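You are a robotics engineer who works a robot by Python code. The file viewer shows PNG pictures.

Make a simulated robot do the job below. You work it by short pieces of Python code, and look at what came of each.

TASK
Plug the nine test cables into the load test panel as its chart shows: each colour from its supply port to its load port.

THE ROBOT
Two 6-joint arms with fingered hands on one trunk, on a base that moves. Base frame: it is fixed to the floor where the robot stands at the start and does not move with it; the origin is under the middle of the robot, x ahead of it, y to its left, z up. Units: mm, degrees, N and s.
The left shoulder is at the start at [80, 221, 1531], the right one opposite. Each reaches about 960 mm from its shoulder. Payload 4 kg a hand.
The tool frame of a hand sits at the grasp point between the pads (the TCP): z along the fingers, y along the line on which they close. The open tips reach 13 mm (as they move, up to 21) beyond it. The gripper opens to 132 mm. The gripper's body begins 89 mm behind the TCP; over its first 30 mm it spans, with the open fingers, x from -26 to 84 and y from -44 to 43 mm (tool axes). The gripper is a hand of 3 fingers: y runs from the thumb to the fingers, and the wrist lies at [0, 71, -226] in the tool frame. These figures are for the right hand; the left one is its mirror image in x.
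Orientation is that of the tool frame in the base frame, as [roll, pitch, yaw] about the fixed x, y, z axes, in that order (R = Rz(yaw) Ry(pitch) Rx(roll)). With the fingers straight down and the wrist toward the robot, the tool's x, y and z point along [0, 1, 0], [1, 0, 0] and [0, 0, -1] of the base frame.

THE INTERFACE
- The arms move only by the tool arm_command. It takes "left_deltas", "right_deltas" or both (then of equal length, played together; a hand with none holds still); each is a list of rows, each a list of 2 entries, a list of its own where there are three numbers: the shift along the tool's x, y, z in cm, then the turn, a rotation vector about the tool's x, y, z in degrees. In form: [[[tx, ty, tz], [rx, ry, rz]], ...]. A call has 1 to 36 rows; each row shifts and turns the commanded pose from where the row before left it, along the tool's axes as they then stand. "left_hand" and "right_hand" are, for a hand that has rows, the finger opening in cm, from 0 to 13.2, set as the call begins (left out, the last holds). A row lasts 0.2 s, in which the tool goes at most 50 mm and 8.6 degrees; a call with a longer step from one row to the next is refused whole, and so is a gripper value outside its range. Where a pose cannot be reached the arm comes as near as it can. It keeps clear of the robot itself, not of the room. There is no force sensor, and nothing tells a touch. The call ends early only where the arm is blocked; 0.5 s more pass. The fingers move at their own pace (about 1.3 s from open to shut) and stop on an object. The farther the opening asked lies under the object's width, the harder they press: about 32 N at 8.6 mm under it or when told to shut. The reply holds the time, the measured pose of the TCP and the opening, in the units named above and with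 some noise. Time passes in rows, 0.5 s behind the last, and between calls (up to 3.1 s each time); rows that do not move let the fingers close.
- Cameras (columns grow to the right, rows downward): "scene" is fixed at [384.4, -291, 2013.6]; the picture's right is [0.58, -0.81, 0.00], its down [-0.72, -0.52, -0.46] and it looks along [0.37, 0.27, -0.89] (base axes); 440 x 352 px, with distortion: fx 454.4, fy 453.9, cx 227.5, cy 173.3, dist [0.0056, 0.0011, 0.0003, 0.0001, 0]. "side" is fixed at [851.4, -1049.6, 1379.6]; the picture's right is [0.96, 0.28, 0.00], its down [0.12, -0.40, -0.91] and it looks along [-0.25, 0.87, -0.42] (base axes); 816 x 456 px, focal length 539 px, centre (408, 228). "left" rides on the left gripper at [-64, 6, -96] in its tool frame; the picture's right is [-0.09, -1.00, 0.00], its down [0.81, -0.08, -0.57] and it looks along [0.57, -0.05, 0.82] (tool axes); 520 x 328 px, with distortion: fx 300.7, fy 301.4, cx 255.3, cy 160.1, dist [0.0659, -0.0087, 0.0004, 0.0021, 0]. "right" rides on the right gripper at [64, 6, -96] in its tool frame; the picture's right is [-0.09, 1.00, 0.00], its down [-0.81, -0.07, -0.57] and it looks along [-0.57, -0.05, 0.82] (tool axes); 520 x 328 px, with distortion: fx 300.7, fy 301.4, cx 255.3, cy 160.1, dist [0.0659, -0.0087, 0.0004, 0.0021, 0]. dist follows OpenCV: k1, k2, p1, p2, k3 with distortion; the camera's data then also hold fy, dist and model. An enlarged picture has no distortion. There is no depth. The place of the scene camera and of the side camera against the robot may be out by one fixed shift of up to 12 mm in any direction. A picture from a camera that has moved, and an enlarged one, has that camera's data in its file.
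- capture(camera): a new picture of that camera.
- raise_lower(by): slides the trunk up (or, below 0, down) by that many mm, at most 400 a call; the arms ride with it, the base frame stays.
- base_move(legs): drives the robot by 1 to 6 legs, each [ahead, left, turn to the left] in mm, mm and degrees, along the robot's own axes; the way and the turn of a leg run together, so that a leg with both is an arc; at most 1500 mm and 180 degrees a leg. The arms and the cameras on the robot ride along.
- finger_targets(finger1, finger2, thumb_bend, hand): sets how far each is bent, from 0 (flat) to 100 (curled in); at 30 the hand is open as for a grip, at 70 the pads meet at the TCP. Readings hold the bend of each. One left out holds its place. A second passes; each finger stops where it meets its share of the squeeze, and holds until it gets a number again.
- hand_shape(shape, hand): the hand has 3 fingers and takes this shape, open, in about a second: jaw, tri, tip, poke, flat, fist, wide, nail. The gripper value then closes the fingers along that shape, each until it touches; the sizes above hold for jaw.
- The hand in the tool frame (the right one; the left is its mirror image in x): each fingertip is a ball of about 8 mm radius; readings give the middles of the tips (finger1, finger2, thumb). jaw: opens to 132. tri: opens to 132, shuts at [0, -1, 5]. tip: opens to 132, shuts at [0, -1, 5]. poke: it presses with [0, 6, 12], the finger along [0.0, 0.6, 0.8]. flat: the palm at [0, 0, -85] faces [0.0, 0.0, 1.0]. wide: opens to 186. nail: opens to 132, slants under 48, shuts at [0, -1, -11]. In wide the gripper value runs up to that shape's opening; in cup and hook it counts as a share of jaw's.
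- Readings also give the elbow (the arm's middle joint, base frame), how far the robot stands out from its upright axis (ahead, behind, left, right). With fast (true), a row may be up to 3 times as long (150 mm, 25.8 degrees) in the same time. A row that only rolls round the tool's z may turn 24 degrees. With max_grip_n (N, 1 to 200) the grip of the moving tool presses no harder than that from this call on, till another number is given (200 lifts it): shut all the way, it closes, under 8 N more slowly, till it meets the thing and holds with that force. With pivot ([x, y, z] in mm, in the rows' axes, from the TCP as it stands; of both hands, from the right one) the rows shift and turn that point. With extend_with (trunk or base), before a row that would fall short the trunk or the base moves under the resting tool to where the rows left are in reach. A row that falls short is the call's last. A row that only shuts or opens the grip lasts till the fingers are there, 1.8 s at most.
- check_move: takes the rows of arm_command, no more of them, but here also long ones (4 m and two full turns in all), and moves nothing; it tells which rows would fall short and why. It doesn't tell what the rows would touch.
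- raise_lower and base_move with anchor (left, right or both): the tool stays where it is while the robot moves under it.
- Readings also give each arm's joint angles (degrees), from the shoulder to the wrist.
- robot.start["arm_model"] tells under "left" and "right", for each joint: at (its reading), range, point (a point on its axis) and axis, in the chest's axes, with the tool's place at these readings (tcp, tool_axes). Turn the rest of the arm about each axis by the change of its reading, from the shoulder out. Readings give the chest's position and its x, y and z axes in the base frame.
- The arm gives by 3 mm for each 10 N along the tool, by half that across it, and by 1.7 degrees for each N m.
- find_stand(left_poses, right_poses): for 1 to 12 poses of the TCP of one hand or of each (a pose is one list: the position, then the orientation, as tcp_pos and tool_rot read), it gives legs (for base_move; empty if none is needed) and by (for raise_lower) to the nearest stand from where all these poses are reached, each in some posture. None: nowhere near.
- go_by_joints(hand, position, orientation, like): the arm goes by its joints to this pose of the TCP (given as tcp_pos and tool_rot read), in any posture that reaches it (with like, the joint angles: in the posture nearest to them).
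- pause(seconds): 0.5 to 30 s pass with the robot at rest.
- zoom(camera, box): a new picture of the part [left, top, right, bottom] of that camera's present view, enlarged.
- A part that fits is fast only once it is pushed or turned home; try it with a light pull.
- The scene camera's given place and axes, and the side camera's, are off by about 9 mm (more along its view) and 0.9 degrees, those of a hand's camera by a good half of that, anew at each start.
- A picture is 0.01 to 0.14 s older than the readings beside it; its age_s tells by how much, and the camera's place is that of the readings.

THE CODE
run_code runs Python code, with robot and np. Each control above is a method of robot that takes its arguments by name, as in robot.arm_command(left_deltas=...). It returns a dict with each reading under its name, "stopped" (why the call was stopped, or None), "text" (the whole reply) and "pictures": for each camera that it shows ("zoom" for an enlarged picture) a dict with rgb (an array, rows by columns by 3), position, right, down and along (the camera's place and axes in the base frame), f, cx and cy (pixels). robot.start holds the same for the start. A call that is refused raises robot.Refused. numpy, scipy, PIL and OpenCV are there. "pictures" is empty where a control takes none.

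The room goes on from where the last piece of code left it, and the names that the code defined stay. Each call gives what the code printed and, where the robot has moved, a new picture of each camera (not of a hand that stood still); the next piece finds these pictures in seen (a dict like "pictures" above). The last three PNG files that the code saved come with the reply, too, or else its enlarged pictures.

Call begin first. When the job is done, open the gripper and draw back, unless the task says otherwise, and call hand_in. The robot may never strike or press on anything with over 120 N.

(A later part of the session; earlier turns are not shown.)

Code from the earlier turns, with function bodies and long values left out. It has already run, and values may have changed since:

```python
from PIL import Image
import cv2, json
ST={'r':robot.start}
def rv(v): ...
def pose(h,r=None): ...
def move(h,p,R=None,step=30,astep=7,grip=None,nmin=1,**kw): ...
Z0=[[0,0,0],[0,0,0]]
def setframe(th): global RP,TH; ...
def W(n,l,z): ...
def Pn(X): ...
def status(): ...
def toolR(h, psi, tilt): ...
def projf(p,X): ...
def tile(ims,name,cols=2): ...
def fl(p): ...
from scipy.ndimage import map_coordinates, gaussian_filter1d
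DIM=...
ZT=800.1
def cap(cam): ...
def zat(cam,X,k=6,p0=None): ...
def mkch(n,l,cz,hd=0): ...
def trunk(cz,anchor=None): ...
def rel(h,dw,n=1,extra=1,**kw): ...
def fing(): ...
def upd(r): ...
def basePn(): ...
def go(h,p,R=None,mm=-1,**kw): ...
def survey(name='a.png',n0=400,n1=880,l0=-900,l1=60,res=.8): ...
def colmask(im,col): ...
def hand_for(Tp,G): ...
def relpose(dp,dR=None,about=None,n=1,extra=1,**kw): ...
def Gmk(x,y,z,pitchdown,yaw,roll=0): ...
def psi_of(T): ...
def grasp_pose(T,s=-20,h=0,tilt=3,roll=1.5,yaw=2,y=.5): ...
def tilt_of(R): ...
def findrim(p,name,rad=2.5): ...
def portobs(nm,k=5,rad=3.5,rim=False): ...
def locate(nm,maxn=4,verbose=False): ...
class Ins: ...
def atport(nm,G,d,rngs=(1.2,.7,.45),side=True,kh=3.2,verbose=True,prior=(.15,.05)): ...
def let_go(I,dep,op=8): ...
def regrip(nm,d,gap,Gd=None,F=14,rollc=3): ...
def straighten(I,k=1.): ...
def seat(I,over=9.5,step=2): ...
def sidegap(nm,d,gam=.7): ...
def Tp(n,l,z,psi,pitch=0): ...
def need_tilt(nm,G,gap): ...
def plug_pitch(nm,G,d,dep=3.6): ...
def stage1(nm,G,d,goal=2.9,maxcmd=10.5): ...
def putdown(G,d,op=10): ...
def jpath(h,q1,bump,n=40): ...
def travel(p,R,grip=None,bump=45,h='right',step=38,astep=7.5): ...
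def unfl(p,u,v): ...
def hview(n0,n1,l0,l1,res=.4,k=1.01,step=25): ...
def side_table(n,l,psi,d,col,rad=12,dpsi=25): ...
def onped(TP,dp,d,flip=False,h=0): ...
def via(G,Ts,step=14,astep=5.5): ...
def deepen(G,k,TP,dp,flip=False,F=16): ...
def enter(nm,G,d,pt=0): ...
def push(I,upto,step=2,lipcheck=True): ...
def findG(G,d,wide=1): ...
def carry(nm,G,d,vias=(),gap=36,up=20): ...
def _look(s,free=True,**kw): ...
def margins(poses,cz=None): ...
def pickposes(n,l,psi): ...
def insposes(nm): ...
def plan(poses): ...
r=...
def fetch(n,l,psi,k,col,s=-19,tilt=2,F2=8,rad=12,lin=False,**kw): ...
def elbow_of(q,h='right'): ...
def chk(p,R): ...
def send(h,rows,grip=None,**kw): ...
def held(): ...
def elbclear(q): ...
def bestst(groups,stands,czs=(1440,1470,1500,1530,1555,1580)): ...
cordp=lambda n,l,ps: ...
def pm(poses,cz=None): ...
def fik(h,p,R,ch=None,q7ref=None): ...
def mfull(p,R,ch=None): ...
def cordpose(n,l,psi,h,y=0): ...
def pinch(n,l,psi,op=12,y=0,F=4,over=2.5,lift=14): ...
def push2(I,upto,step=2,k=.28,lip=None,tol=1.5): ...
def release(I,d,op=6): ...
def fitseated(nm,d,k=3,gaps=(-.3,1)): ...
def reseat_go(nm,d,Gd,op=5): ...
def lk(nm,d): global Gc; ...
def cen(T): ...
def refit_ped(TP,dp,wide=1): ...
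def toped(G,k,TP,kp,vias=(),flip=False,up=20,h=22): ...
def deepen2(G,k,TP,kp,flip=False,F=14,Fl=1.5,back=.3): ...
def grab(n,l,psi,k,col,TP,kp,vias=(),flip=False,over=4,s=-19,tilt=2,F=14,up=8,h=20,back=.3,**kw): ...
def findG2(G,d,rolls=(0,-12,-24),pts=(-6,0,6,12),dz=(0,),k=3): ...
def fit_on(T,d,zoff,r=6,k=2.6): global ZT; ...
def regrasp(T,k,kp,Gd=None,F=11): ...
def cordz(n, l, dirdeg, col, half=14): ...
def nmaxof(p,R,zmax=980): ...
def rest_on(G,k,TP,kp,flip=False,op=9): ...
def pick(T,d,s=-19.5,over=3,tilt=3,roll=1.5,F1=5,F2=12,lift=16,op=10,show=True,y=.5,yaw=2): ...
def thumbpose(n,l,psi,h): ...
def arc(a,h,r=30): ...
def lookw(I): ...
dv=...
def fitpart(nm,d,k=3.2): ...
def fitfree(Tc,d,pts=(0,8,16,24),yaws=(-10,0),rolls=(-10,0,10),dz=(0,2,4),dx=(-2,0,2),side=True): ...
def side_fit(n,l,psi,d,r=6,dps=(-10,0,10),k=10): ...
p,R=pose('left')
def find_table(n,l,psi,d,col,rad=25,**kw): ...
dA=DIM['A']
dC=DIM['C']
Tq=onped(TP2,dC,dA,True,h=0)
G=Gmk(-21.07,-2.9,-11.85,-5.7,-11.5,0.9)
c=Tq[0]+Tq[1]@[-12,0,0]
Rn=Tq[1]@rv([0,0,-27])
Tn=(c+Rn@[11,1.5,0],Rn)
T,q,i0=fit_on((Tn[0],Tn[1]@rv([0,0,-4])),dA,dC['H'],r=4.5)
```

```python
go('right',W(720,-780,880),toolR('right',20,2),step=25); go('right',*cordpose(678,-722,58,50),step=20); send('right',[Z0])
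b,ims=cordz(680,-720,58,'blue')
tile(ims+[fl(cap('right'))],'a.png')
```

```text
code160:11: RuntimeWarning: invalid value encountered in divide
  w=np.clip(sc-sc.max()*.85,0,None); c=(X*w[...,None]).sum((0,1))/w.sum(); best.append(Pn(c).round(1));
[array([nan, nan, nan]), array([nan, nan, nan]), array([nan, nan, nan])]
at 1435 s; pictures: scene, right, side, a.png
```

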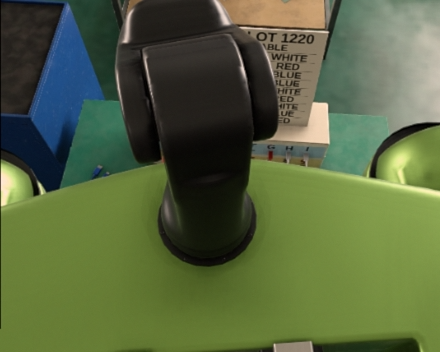

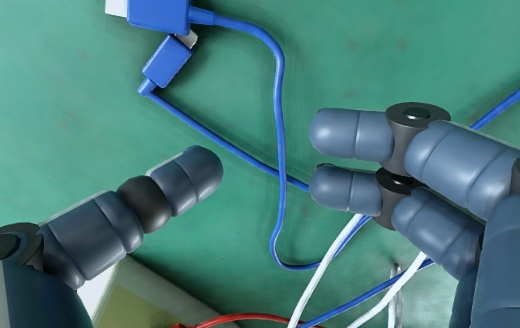

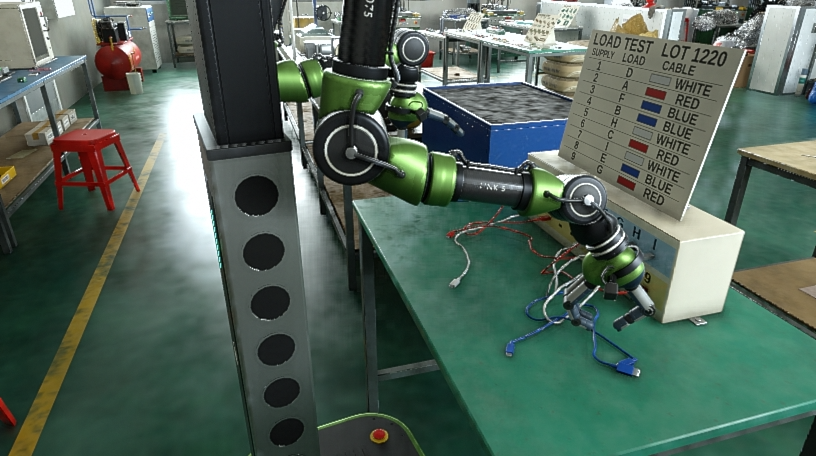

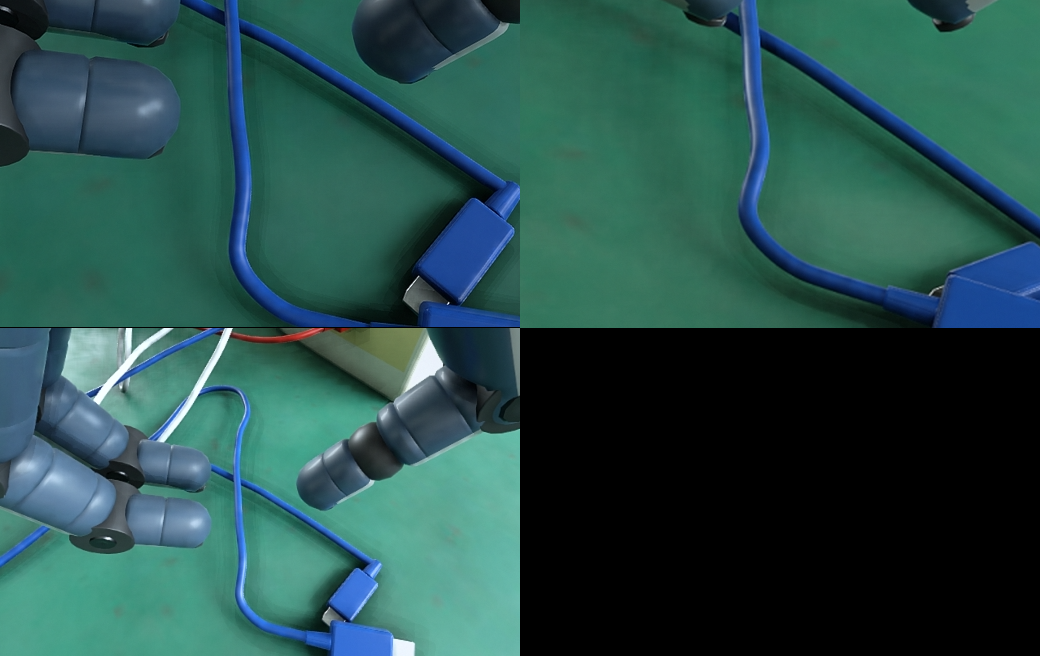

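```python
p1=zat('right',W(680,-720,806),2.); a=p1['rgb'][::-1,::-1]
print(a[100,236],a[200,240],a[240,470],a[100,100],a[250,100])
ps=zat('side',W(680,-720,806),8); b=ps['rgb'][64:392,148:668]; print(b[100,238],b[270,280],b[110,370])
```

```text
[ 28  73 159] [ 24  62 134] [ 35  76 156] [ 65  88 108] [ 42 105  89]
[ 36  83 165] [18 45 95] [ 51 114 109]
at 1435 s; pictures: 3253_zoom.png, 3254_zoom.png
```

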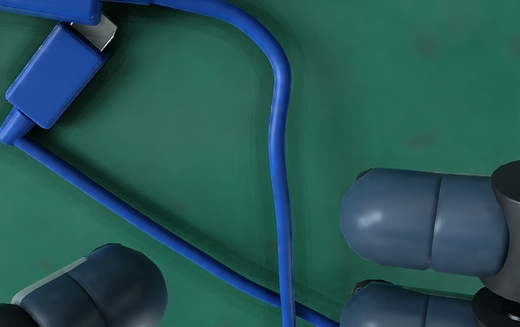

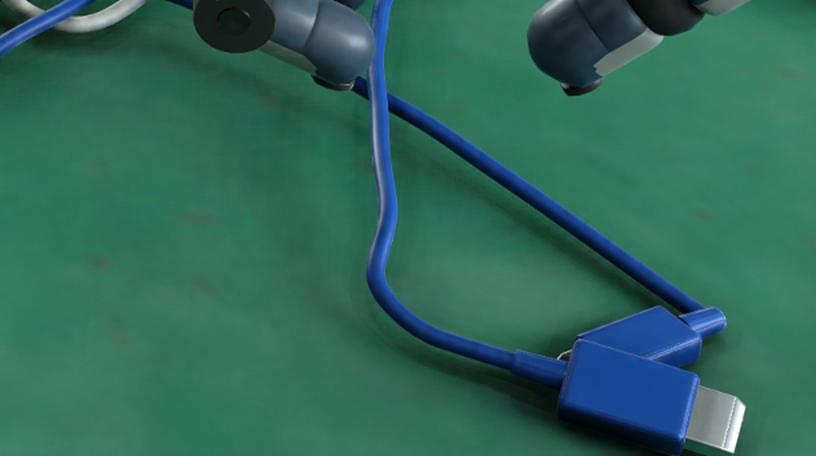

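```python
def cord2(pics,n,l,dirdeg,col,half=14,ss=(-12,0,12),zmax=35):
    u=RP@rv([0,0,dirdeg]); best=[]; ms=[cv2.GaussianBlur(colmask(p['rgb'],col).astype(np.float32),(0,0),3) for p in pics]
    for s in ss:
        O=W(n,l,0)+u[:,0]*s; ys=np.arange(-half,half+.1,.4); zs=np.arange(ZT+1.5,ZT+zmax,.4); X=O+ys[:,None,None]*u[:,1]+zs[None,:,None]*np.array([0,0,1.]); sc=1
        for p,m in zip(pics,ms):
            uv=projf(p,X.reshape(-1,3)); sc=sc*map_coordinates(m,[uv[:,1],uv[:,0]],order=1).reshape(len(ys),len(zs))
        w=np.clip(sc-sc.max()*.85,0,None); c=(X*w[...,None]).sum((0,1))/w.sum(); best.append(Pn(c).round(1))
    return np.array(best)
relpose(pose('right')[1]@np.array([0,-45.,0]),n=4); p2=zat('right',W(680,-720,806),2.)
print(cord2([p1,p2],678,-722,58,'b',ss=(-20,-10,0,10,20)))
tile([fl(p1),fl(p2)],'a.png')
```

```text
[[ 662.7 -736.   810.1]
 [ 669.8 -728.7  816.7]
 [ 675.4 -720.4  816.6]
 [ 678.6 -710.6  804.6]
 [ 691.7 -707.   834.7]]
at 1437 s; pictures: scene, right, side, a.png
```

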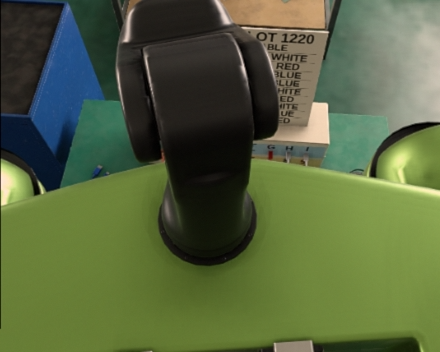

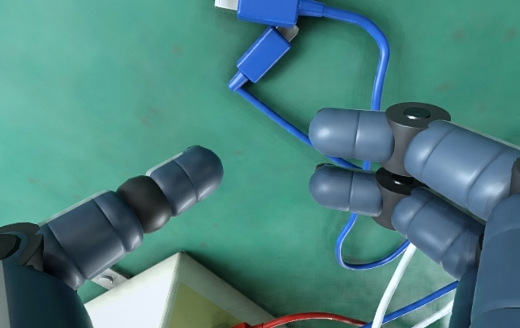

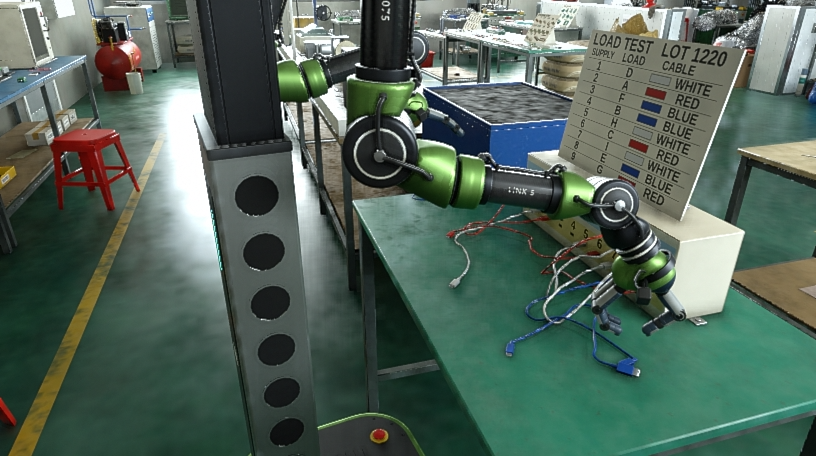

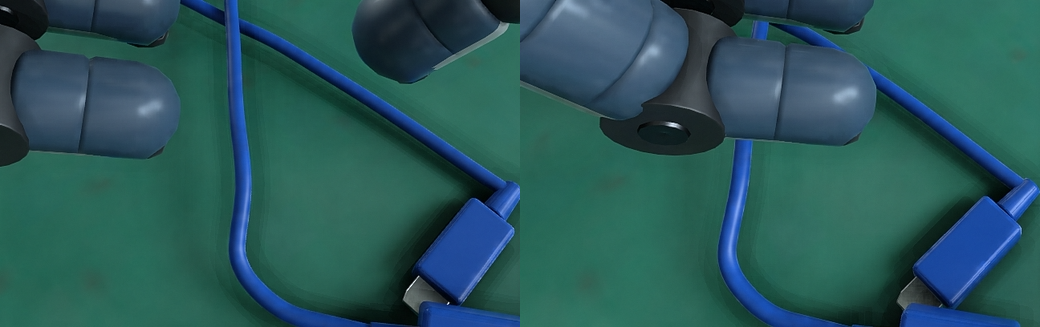

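```python
ims=pinch(677.5,-717,58,op=14,F=5,over=-6,lift=10)
tile(ims,'a.png')
```

```text
w 0.0 tips [[11.6, 5.0, -10.9], [-11.7, 4.5, -9.3], [-0.5, -8.3, -11.1]]
w 0.0 tips [[11.6, 5.0, -10.9], [-11.7, 4.5, -9.3], [-0.5, -8.3, -11.1]]
at 1444 s; pictures: scene, right, side, a.png
```

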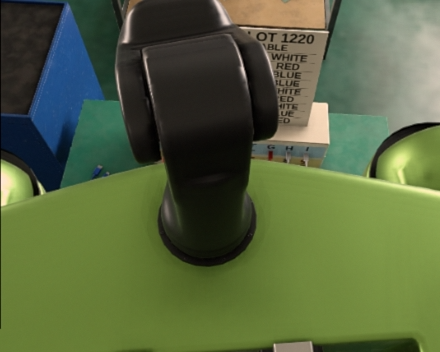

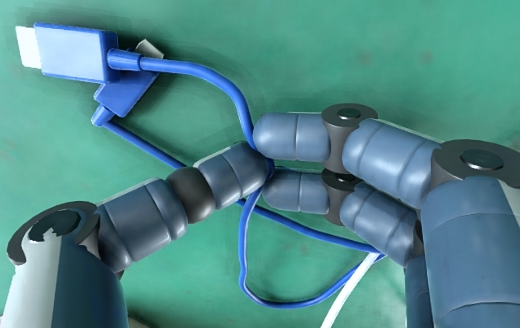

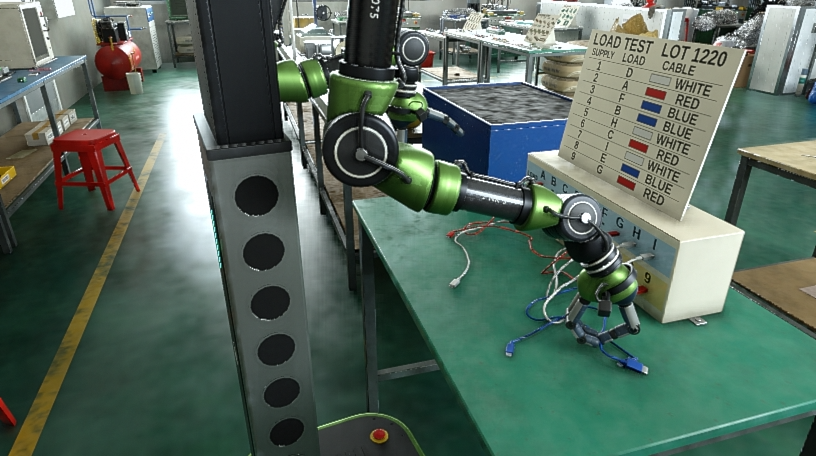

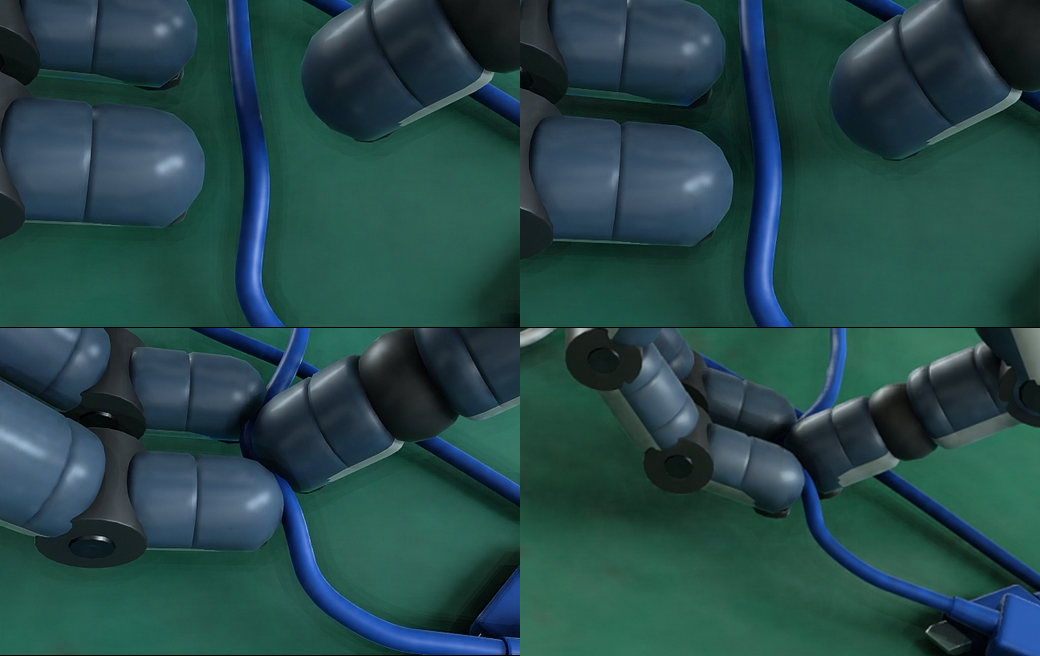

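```python
go('right',*cordpose(700,-745,45,26),step=8)
go('right',*cordpose(790,-810,0,22),step=10); send('right',[Z0])
Image.fromarray(zat('side',W(700,-720,810),3.)['rgb']).save('a.png')
```

```text
at 1449 s; pictures: scene, right, side, a.png
```

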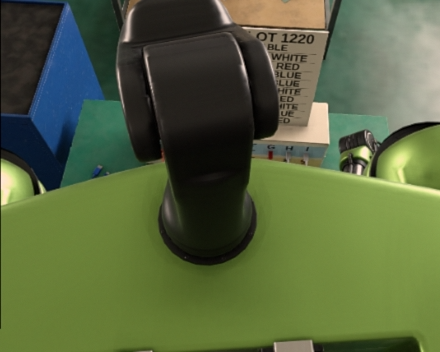

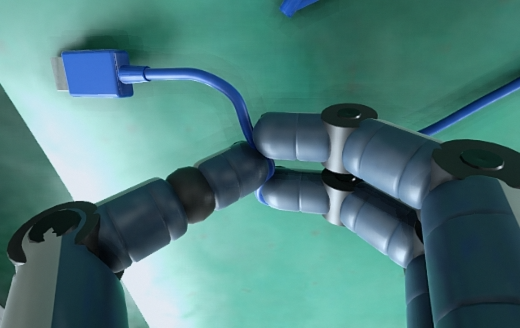

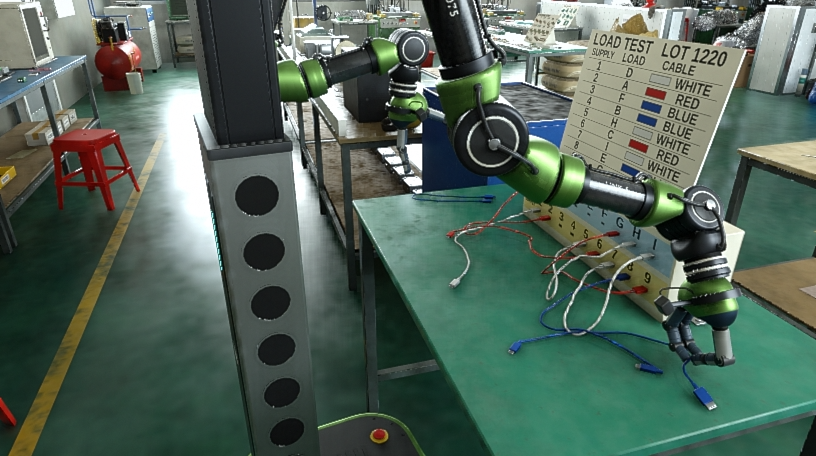

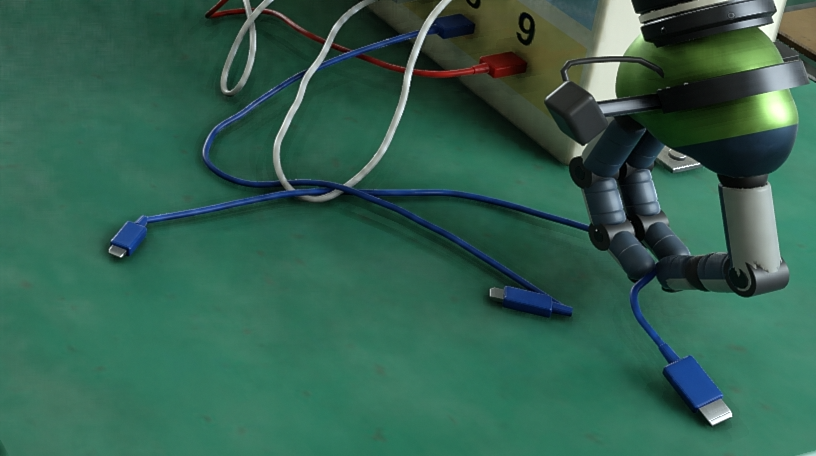

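```python
trunk(1485,'right')
ims=[]
for n_,l_,ps_ in ((825,-832,-15),(860,-855,-25),(895,-868,-25)):
    go('right',*cordpose(n_,l_,ps_,18),step=8); send('right',[Z0])
    ims.append(zat('side',W(690,-680,810),2.6)['rgb'][64:392,148:668])
ims.append(fl(cap('right')))
tile(ims,'a.png')
```

```text
Traceback (most recent call last):
  File "code263", line 4, in <module>
    go('right',*cordpose(n_,l_,ps_,18),step=8); send('right',[Z0])
    ~~^^^^^^^^^^^^^^^^^^^^^^^^^^^^^^^^^^^^^^^^
  File "code33", line 12, in go
    if m<mm: raise RuntimeError('UNREACHABLE margin %.1f q %s'%(m,q.round()))
             ^^^^^^^^^^^^^^^^^^^^^^^^^^^^^^^^^^^^^^^^^^^^^^^^^^^^^^^^^^^^^^^^
RuntimeError: UNREACHABLE margin -11.1 q [ 24.  46.   0.  12. -42. -71. -62.]
at 1455 s; pictures: scene, right, left, side, 3279_zoom.png, 3282_zoom.png
```

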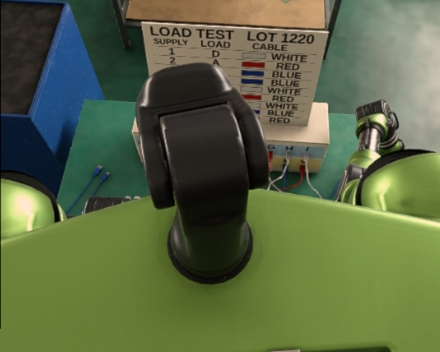

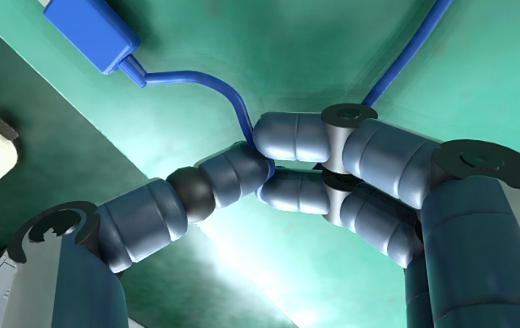

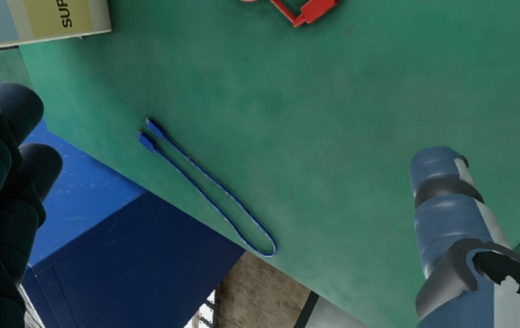

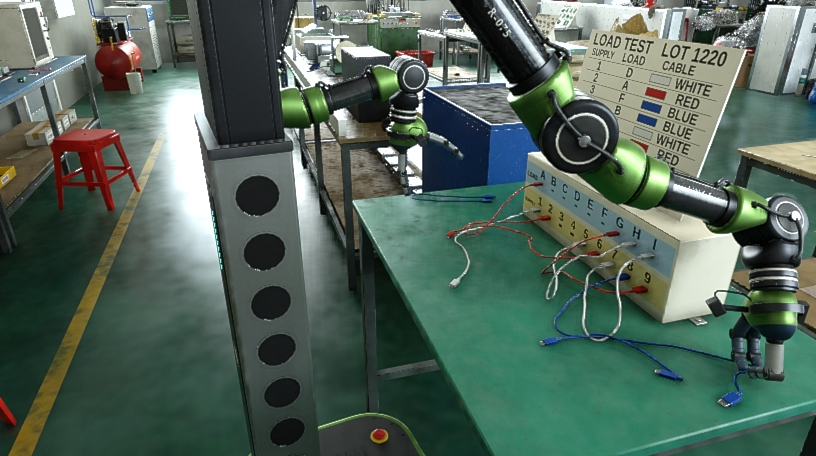

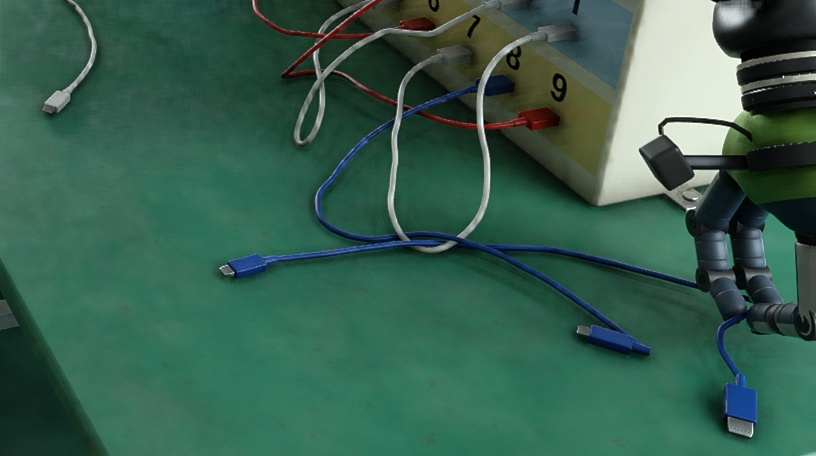

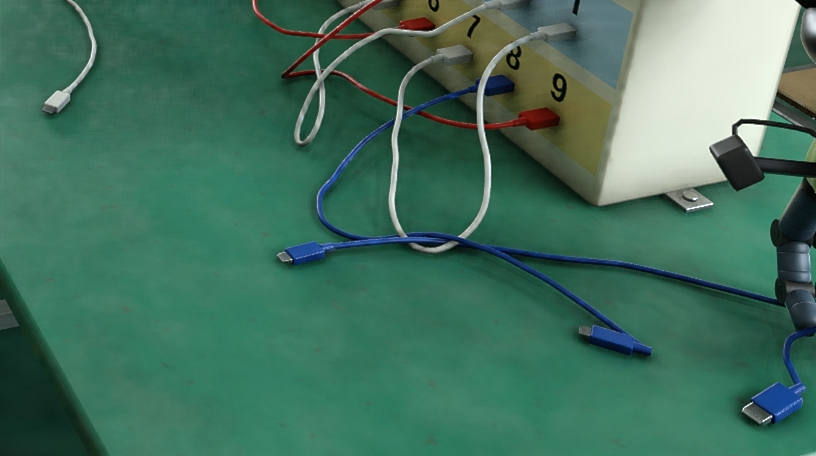

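```python
status(); print(ST['r'].keys())
for cz in (1340,1380,1420):
  for ps_ in (-25,0,20):
    print(cz,ps_,pm([cordpose(a,b,ps_,18) for a,b in((860,-855),(900,-868),(940,-880),(980,-885),(1000,-890))],cz))
print(Pn(np.array(ST['r']['right_elbow'])) if 'right_elbow' in ST['r'] else '')
```

```text
left [ 562.81 -190.39  957.7 ] [148.1, -0.1, 124.5] w 131.8 q [-4.9, -29.5, 0.0, 133.4, -0.1, -111.9, -0.2]
right [ 861.82 -855.05  814.4 ] [179.8, 0.8, -173.0] w 0.0 q [23.5, 30.9, 0.0, 40.7, -40.1, -80.8, -70.7]
base [452.6, -227.0, 39.8] chest [453.1, -224.7, 1487.5] t 1454.6
dict_keys(['stopped', 'text', 'time', 'left_tcp_pos', 'left_tool_rot', 'left_grip_width', 'left_shape', 'left_bend', 'left_fingertips', 'left_joint angles', 'left_elbow', 'right_tcp_pos', 'right_tool_rot', 'right_grip_width', 'right_shape', 'right_bend', 'right_fingertips', 'right_joint angles', 'right_elbow', "right joints allow a turn about the tool's z of", 'trunk travel left (down, up)', 'robot x, y, heading', 'stands out', 'chest position', 'chest axes', 'pictures'])
1340 -25 [12, 16, 10, -10, -20]
1340 0 [26, 23, 16, 7, -3]
1340 20 [31, 26, 20, 13, 7]
1380 -25 [17, 14, 3, -19, -28]
1380 0 [25, 20, 12, -2, -14]
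1380 20 [28, 23, 16, 7, -1]
1420 -25 [17, 9, -11, -28, -37]
1420 0 [22, 15, 6, -15, -24]
1420 20 [24, 19, 11, -4, -15]
[ 585.55 -703.18 1185.2 ]
at 1455 s; pictures: none, as the robot has not moved
```

```python
pts=((860,-855),(900,-868),(950,-875),(990,-880),(1020,-885))
for st in ((276,-470,18),(276,-480,25),(270,-490,30)):
  for cz in (1400,1440,1485):
    for ps_ in (-25,-5):
        print(st,cz,ps_,[round(mfull(*cordpose(a,b,ps_,18),mkch(st[0],st[1],cz,st[2]))) for a,b in pts])
print(ST['r']['stands out'])
```

```text
(276, -470, 18) 1400 -25 [17, 19, 12, -1, -18]
(276, -470, 18) 1400 -5 [28, 24, 17, 8, -7]
(276, -470, 18) 1440 -25 [22, 16, 5, -15, -28]
(276, -470, 18) 1440 -5 [25, 20, 12, -1, -18]
(276, -470, 18) 1485 -25 [17, 10, -12, -28, -40]
(276, -470, 18) 1485 -5 [20, 14, 2, -18, -30]
(276, -480, 25) 1400 -25 [17, 19, 16, 7, -10]
(276, -480, 25) 1400 -5 [29, 26, 20, 13, 5]
(276, -480, 25) 1440 -25 [22, 19, 10, -8, -20]
(276, -480, 25) 1440 -5 [27, 22, 15, 6, -10]
(276, -480, 25) 1485 -25 [20, 13, -1, -20, -33]
(276, -480, 25) 1485 -5 [23, 17, 8, -11, -23]
(270, -490, 30) 1400 -25 [17, 19, 17, 9, -7]
(270, -490, 30) 1400 -5 [29, 27, 21, 14, 7]
(270, -490, 30) 1440 -25 [22, 20, 12, -1, -18]
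(270, -490, 30) 1440 -5 [28, 23, 16, 8, -7]
(270, -490, 30) 1485 -25 [20, 14, 2, -18, -30]
(270, -490, 30) 1485 -5 [23, 18, 9, -8, -20]
[628.0, 290.0, 297.0, 559.0]
at 1455 s; pictures: none, as the robot has not moved
```

```python
p,R=pose('left'); go('left',p+np.array([0,0,40.]),R,step=20,mm=-99) if False else move('left',p+np.array([0,0,40.]),R,step=20)
b=basePn(); dv=rv([0,0,-b[2]])@np.array([272-b[0],-478-b[1],0])
r=upd(robot.base_move(legs=[[float(dv[0]),float(dv[1]),0.],[0.,0.,17.]],anchor='right')); print(r['stopped'],basePn())
trunk(1405,'right'); status()
ims=[]
for n_,l_,ps_ in ((900,-865,-22),(935,-872,-20)):
    go('right',*cordpose(n_,l_,ps_,18),step=8); send('right',[Z0])
    ims.append(zat('side',W(690,-700,810),4.5)['rgb'][64:392,148:668])
tile(ims,'a.png')
```

```text
!! left hand out of reach, approached as far as the arm can: row 2 (row 2: joint 5 at its end (1 is at the shoulder); short by 22.0 mm and 0.0 degrees)
Traceback (most recent call last):
  File "code266", line 1, in <module>
    p,R=pose('left'); go('left',p+np.array([0,0,40.]),R,step=20,mm=-99) if False else move('left',p+np.array([0,0,40.]),R,step=20)
                                                                                      ~~~~^^^^^^^^^^^^^^^^^^^^^^^^^^^^^^^^^^^^^^^^
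  File "code4", line 30, in move
    return send(h,mkrows(p0,R0,np.array(p,float),R,step,astep,nmin),grip,**kw)
  File "code106", line 8, in send
    if r.get('stopped') or 'out of reach' in r['text']: raise RuntimeError('STOPPED '+str(r.get('stopped')))
                                                        ^^^^^^^^^^^^^^^^^^^^^^^^^^^^^^^^^^^^^^^^^^^^^^^^^^^^
RuntimeError: STOPPED None
at 1456 s; pictures: scene, left, side
```

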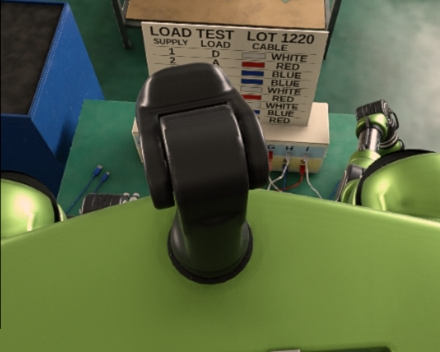

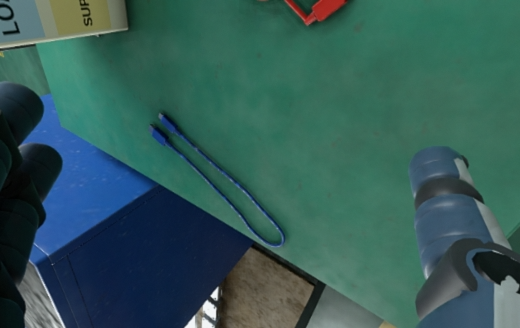

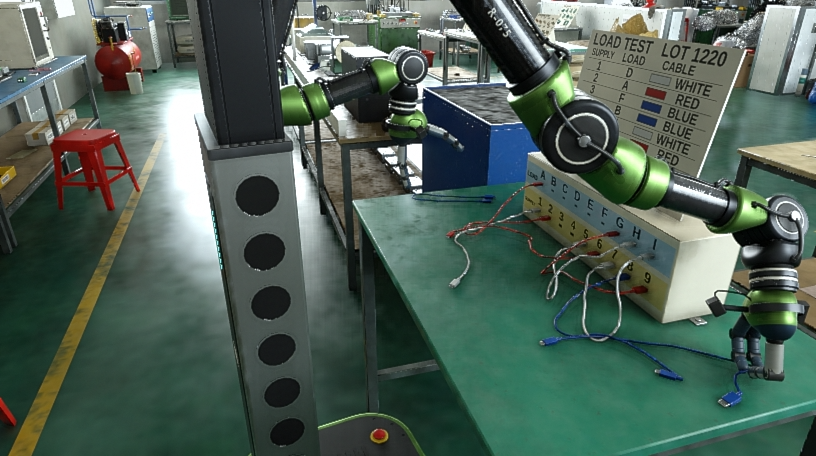

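```python
b=basePn(); dv=rv([0,0,-b[2]])@np.array([272-b[0],-478-b[1],0])
r=upd(robot.base_move(legs=[[float(dv[0]),float(dv[1]),0.],[0.,0.,17.]],anchor='right')); print(r['stopped'],basePn())
trunk(1405,'right'); status()
ims=[]
for n_,l_,ps_ in ((900,-865,-22),(935,-872,-20)):
    go('right',*cordpose(n_,l_,ps_,18),step=8); send('right',[Z0])
    ims.append(zat('side',W(690,-700,810),4.5)['rgb'][64:392,148:668])
tile(ims,'a.png')
```

```text
None [ 273.21 -481.56   24.6 ]
left [ 489.44 -158.84  894.2 ] [147.5, -0.2, 141.7] w 131.8 q [-5.1, -29.2, 0.0, 136.4, -0.2, -114.8, 0.0]
right [ 861.68 -853.2   814.7 ] [-179.9, 0.9, -172.8] w 0.0 q [42.1, 14.3, 0.0, 80.5, -40.3, -97.7, -86.8]
base [487.8, -261.9, 56.8] chest [485.5, -257.8, 1404.4] t 1461.9
at 1466 s; pictures: scene, right, left, side, a.png
```

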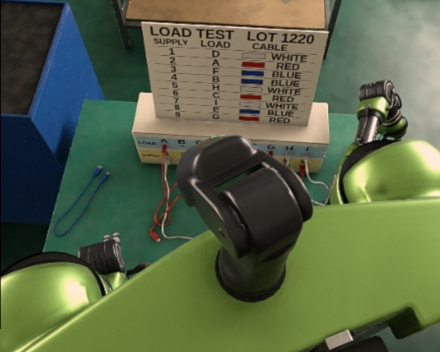

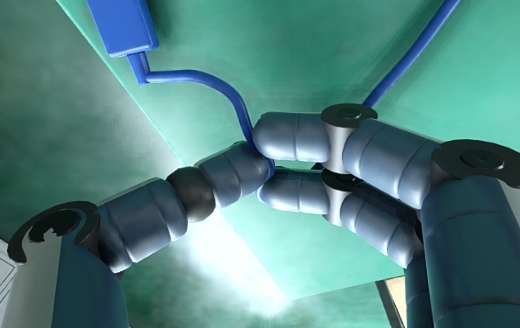

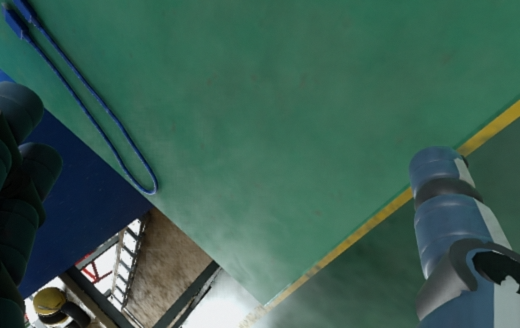

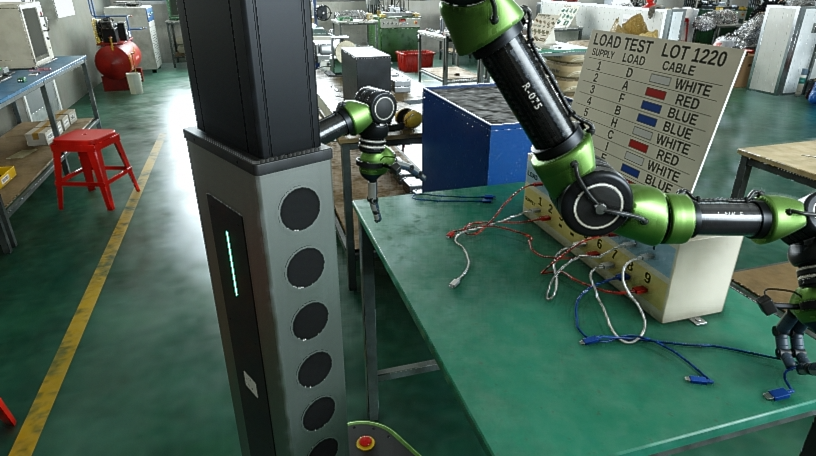

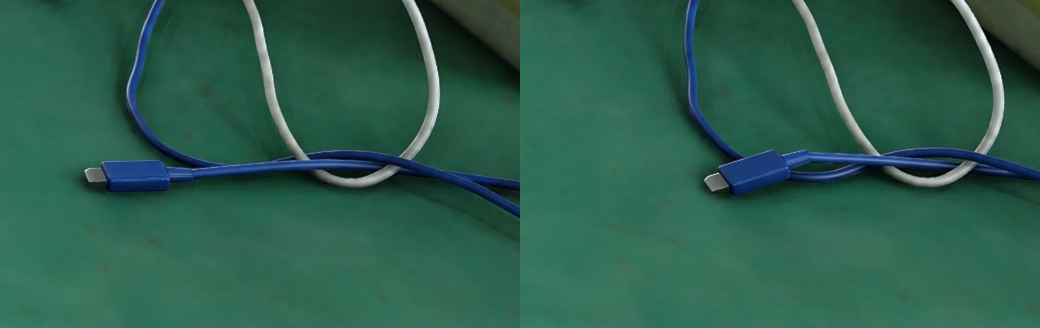

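```python
ims=[]
for nm,k in (('7','A'),('8','A'),('I','C')):
    g,im=sidegap(nm,DIM[k]); ims.append(im)
ims.append(zat('side',W(750,-680,830),2.6)['rgb'][64:392,148:668])
tile(ims,'a.png')
```

```text
7 side gap -0.50 dz -0.29 1] yaw 0.9 pitch(up+) 1.3 roll -0.1 [0.95]
8 side gap -0.12 dz 0.07 ] yaw -0.4 pitch(up+) 1.0 roll -0.8 [0.79]
I side gap -0.18 dz -0.01 96] yaw 0.9 pitch(up+) 0.1 roll 1.5 [0.94]
at 1466 s; pictures: a.png
```

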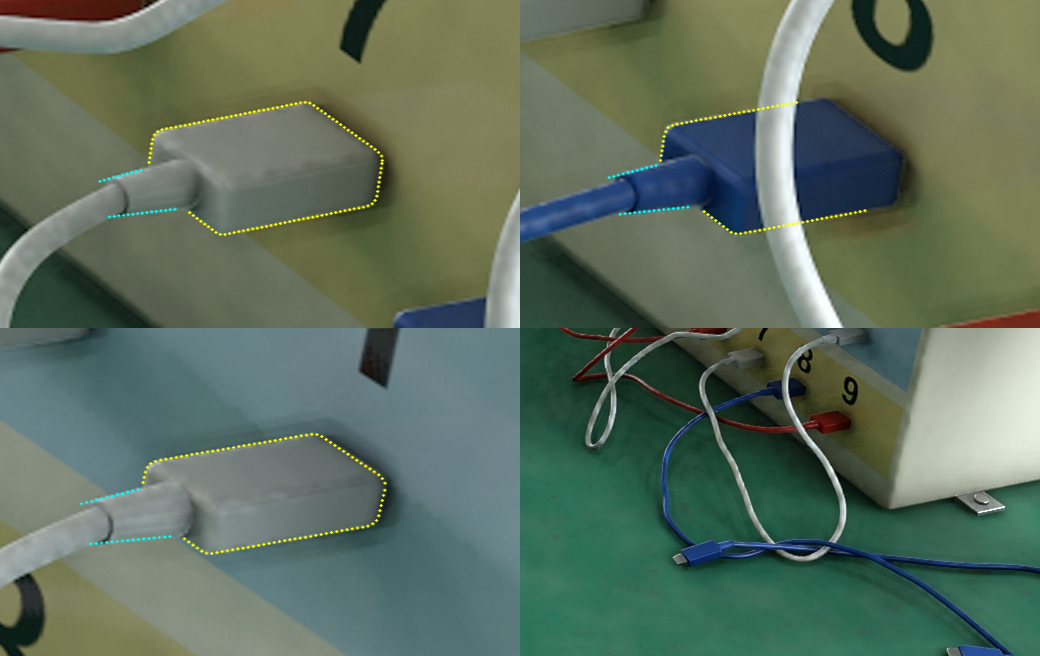

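```python
print(pm([cordpose(a,b,-20,25) for a,b in((925,-930),(915,-975),(905,-1010),(895,-1050))]))
ims=[]
for n_,l_,ps_ in ((925,-930,-20),(915,-975,-20)):
    go('right',*cordpose(n_,l_,ps_,24),step=8); send('right',[Z0])
    ims.append(zat('side',W(720,-720,810),4.5)['rgb'][64:392,148:668]); ims.append(fl(cap('right')))
tile(ims,'a.png')
```

```text
[17, 15, 14, 11]
at 1472 s; pictures: scene, right, side, a.png
```

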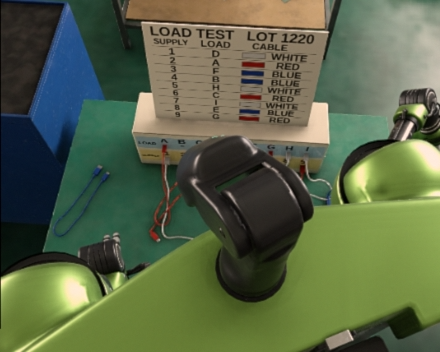

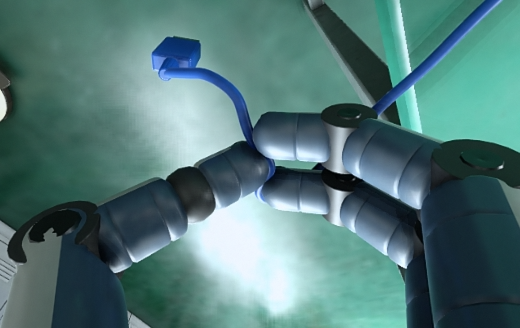

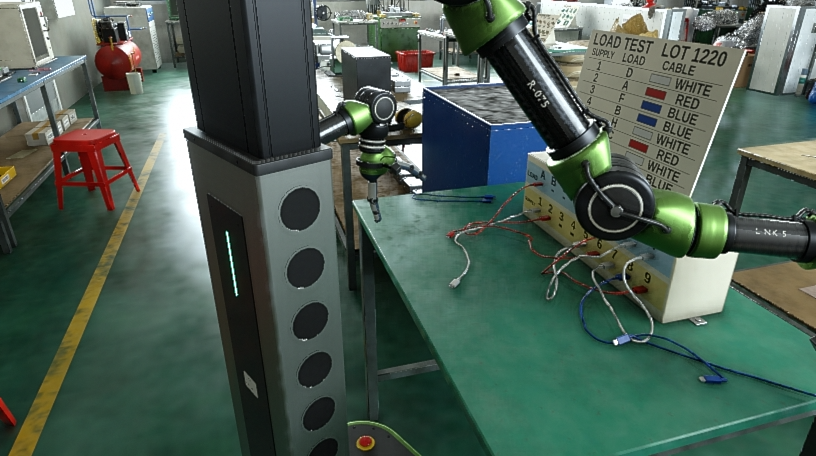

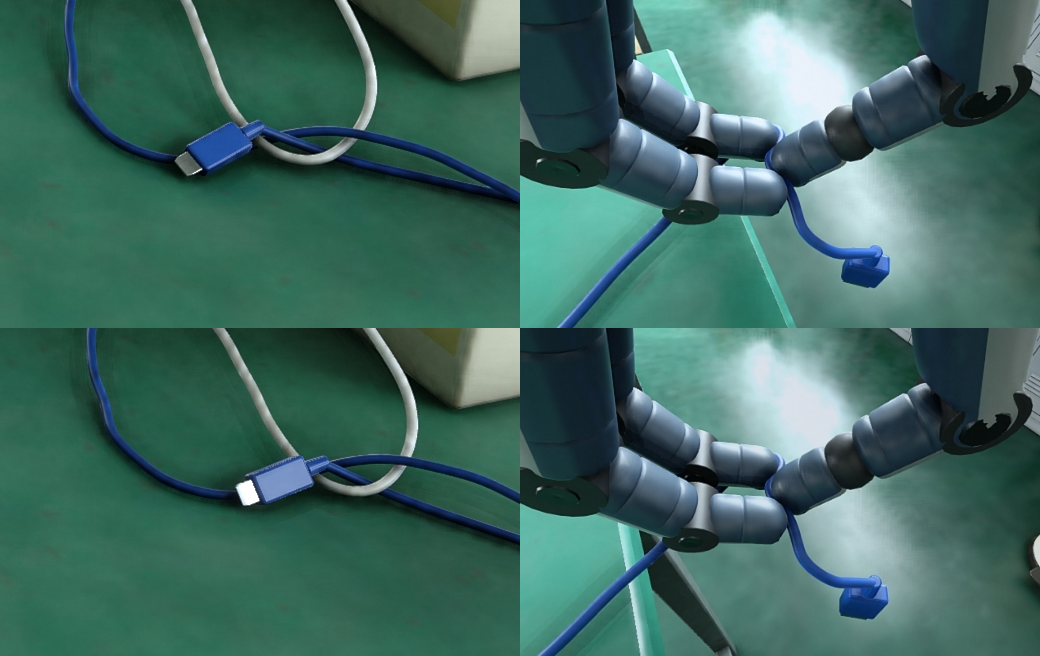

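```python
Image.fromarray(zat('side',W(735,-735,808),9)['rgb']).save('a.png')
Image.fromarray(zat('side',W(770,-700,830),3.2)['rgb']).save('b.png')
```

```text
at 1472 s; pictures: a.png, b.png
```

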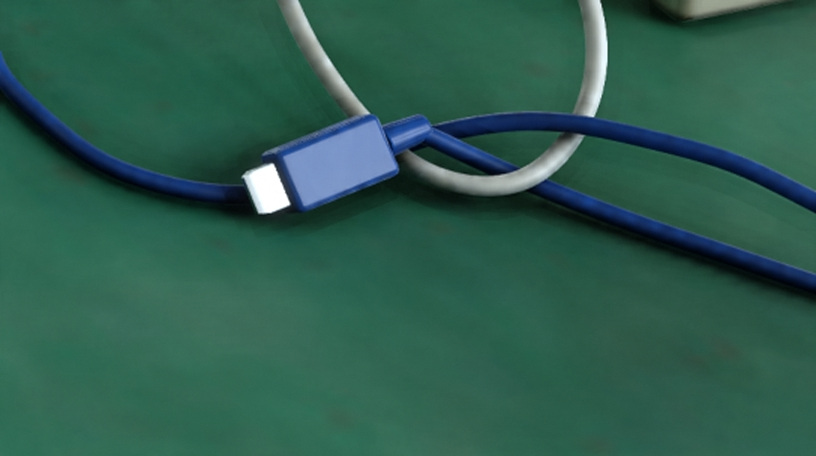

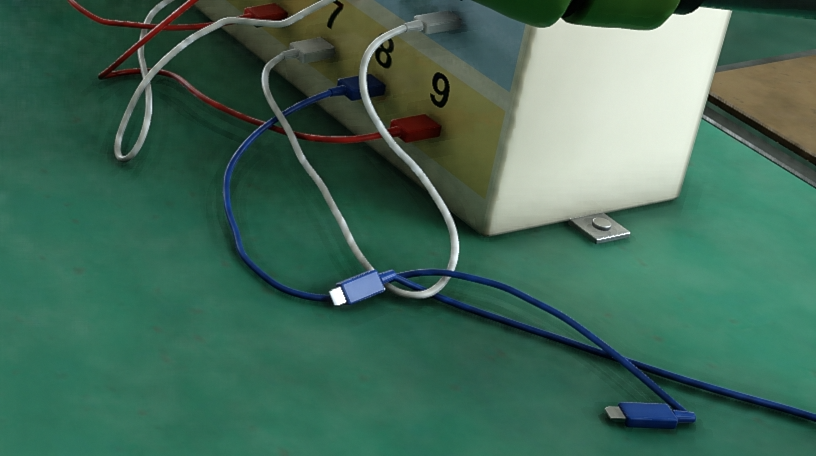

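```python
ims=[]
for n_,l_,ps_ in ((905,-1012,-20),(895,-1048,-20)):
    go('right',*cordpose(n_,l_,ps_,24),step=8); send('right',[Z0])
    ims.append(zat('side',W(765,-720,825),2.9)['rgb'][64:392,148:668]); ims.append(fl(cap('right')))
tile(ims,'a.png')
```

```text
at 1476 s; pictures: scene, right, side, a.png
```

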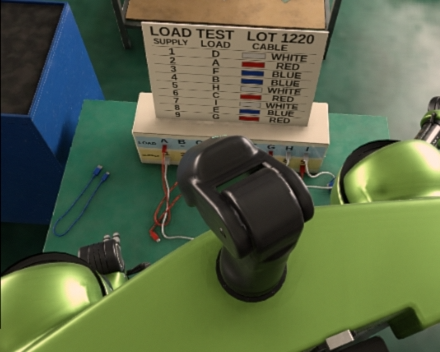

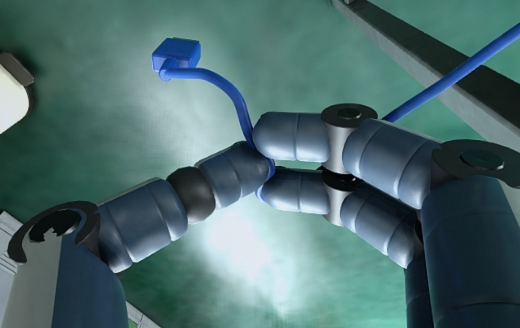

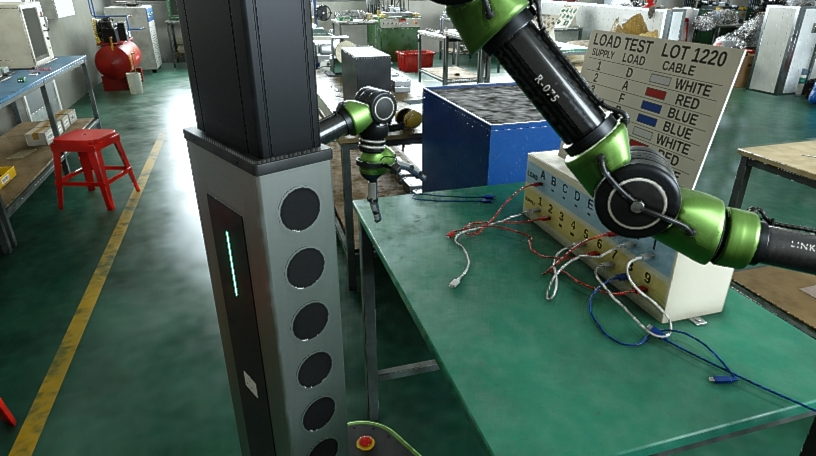

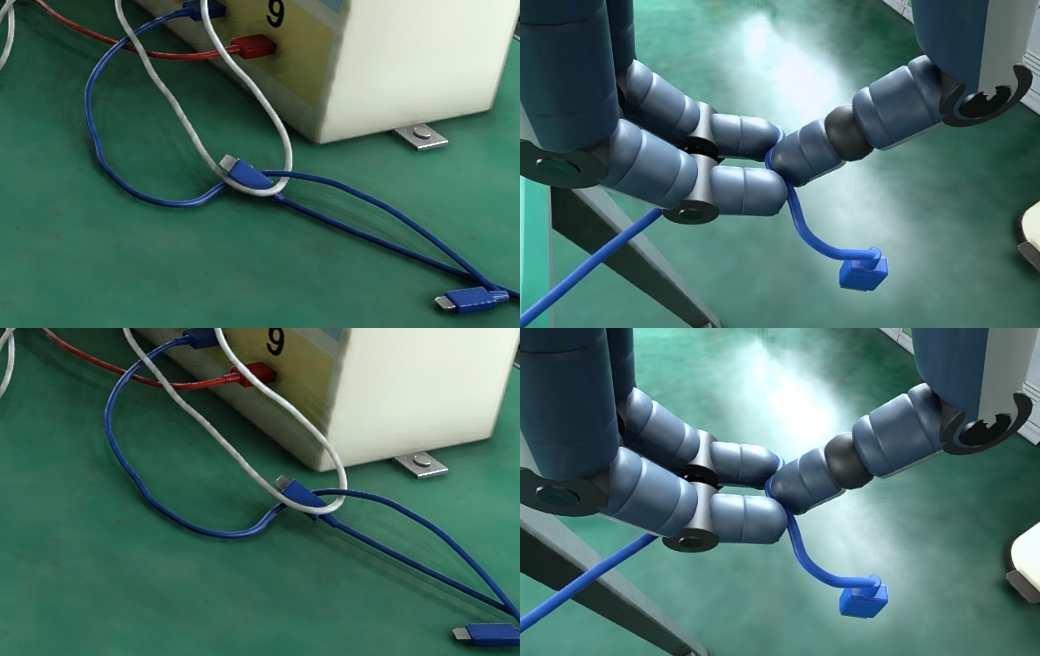

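```python
print(pm([cordpose(a,b,-20,2) for a,b in((885,-1070),(875,-1095),(865,-1120),(850,-1150))]))
ims=[]
go('right',*cordpose(880,-1075,-20,0),step=8); send('right',[Z0])
ims.append(zat('side',W(775,-720,825),3.3)['rgb'][64:392,148:668]); ims.append(zat('side',W(775,-745,815),9)['rgb'][64:392,148:668])
for nm,k in (('7','A'),('I','C')):
    g,im=sidegap(nm,DIM[k]); ims.append(im)
tile(ims,'a.png')
```

```text
[6, 3, -1, -9]
7 side gap -0.60 dz -0.31 6] yaw 1.0 pitch(up+) 1.0 roll -0.1 [0.95]
I side gap -0.21 dz -0.02 4] yaw -1.3 pitch(up+) 1.5 roll 1.4 [0.85]
at 1478 s; pictures: scene, right, side, a.png
```

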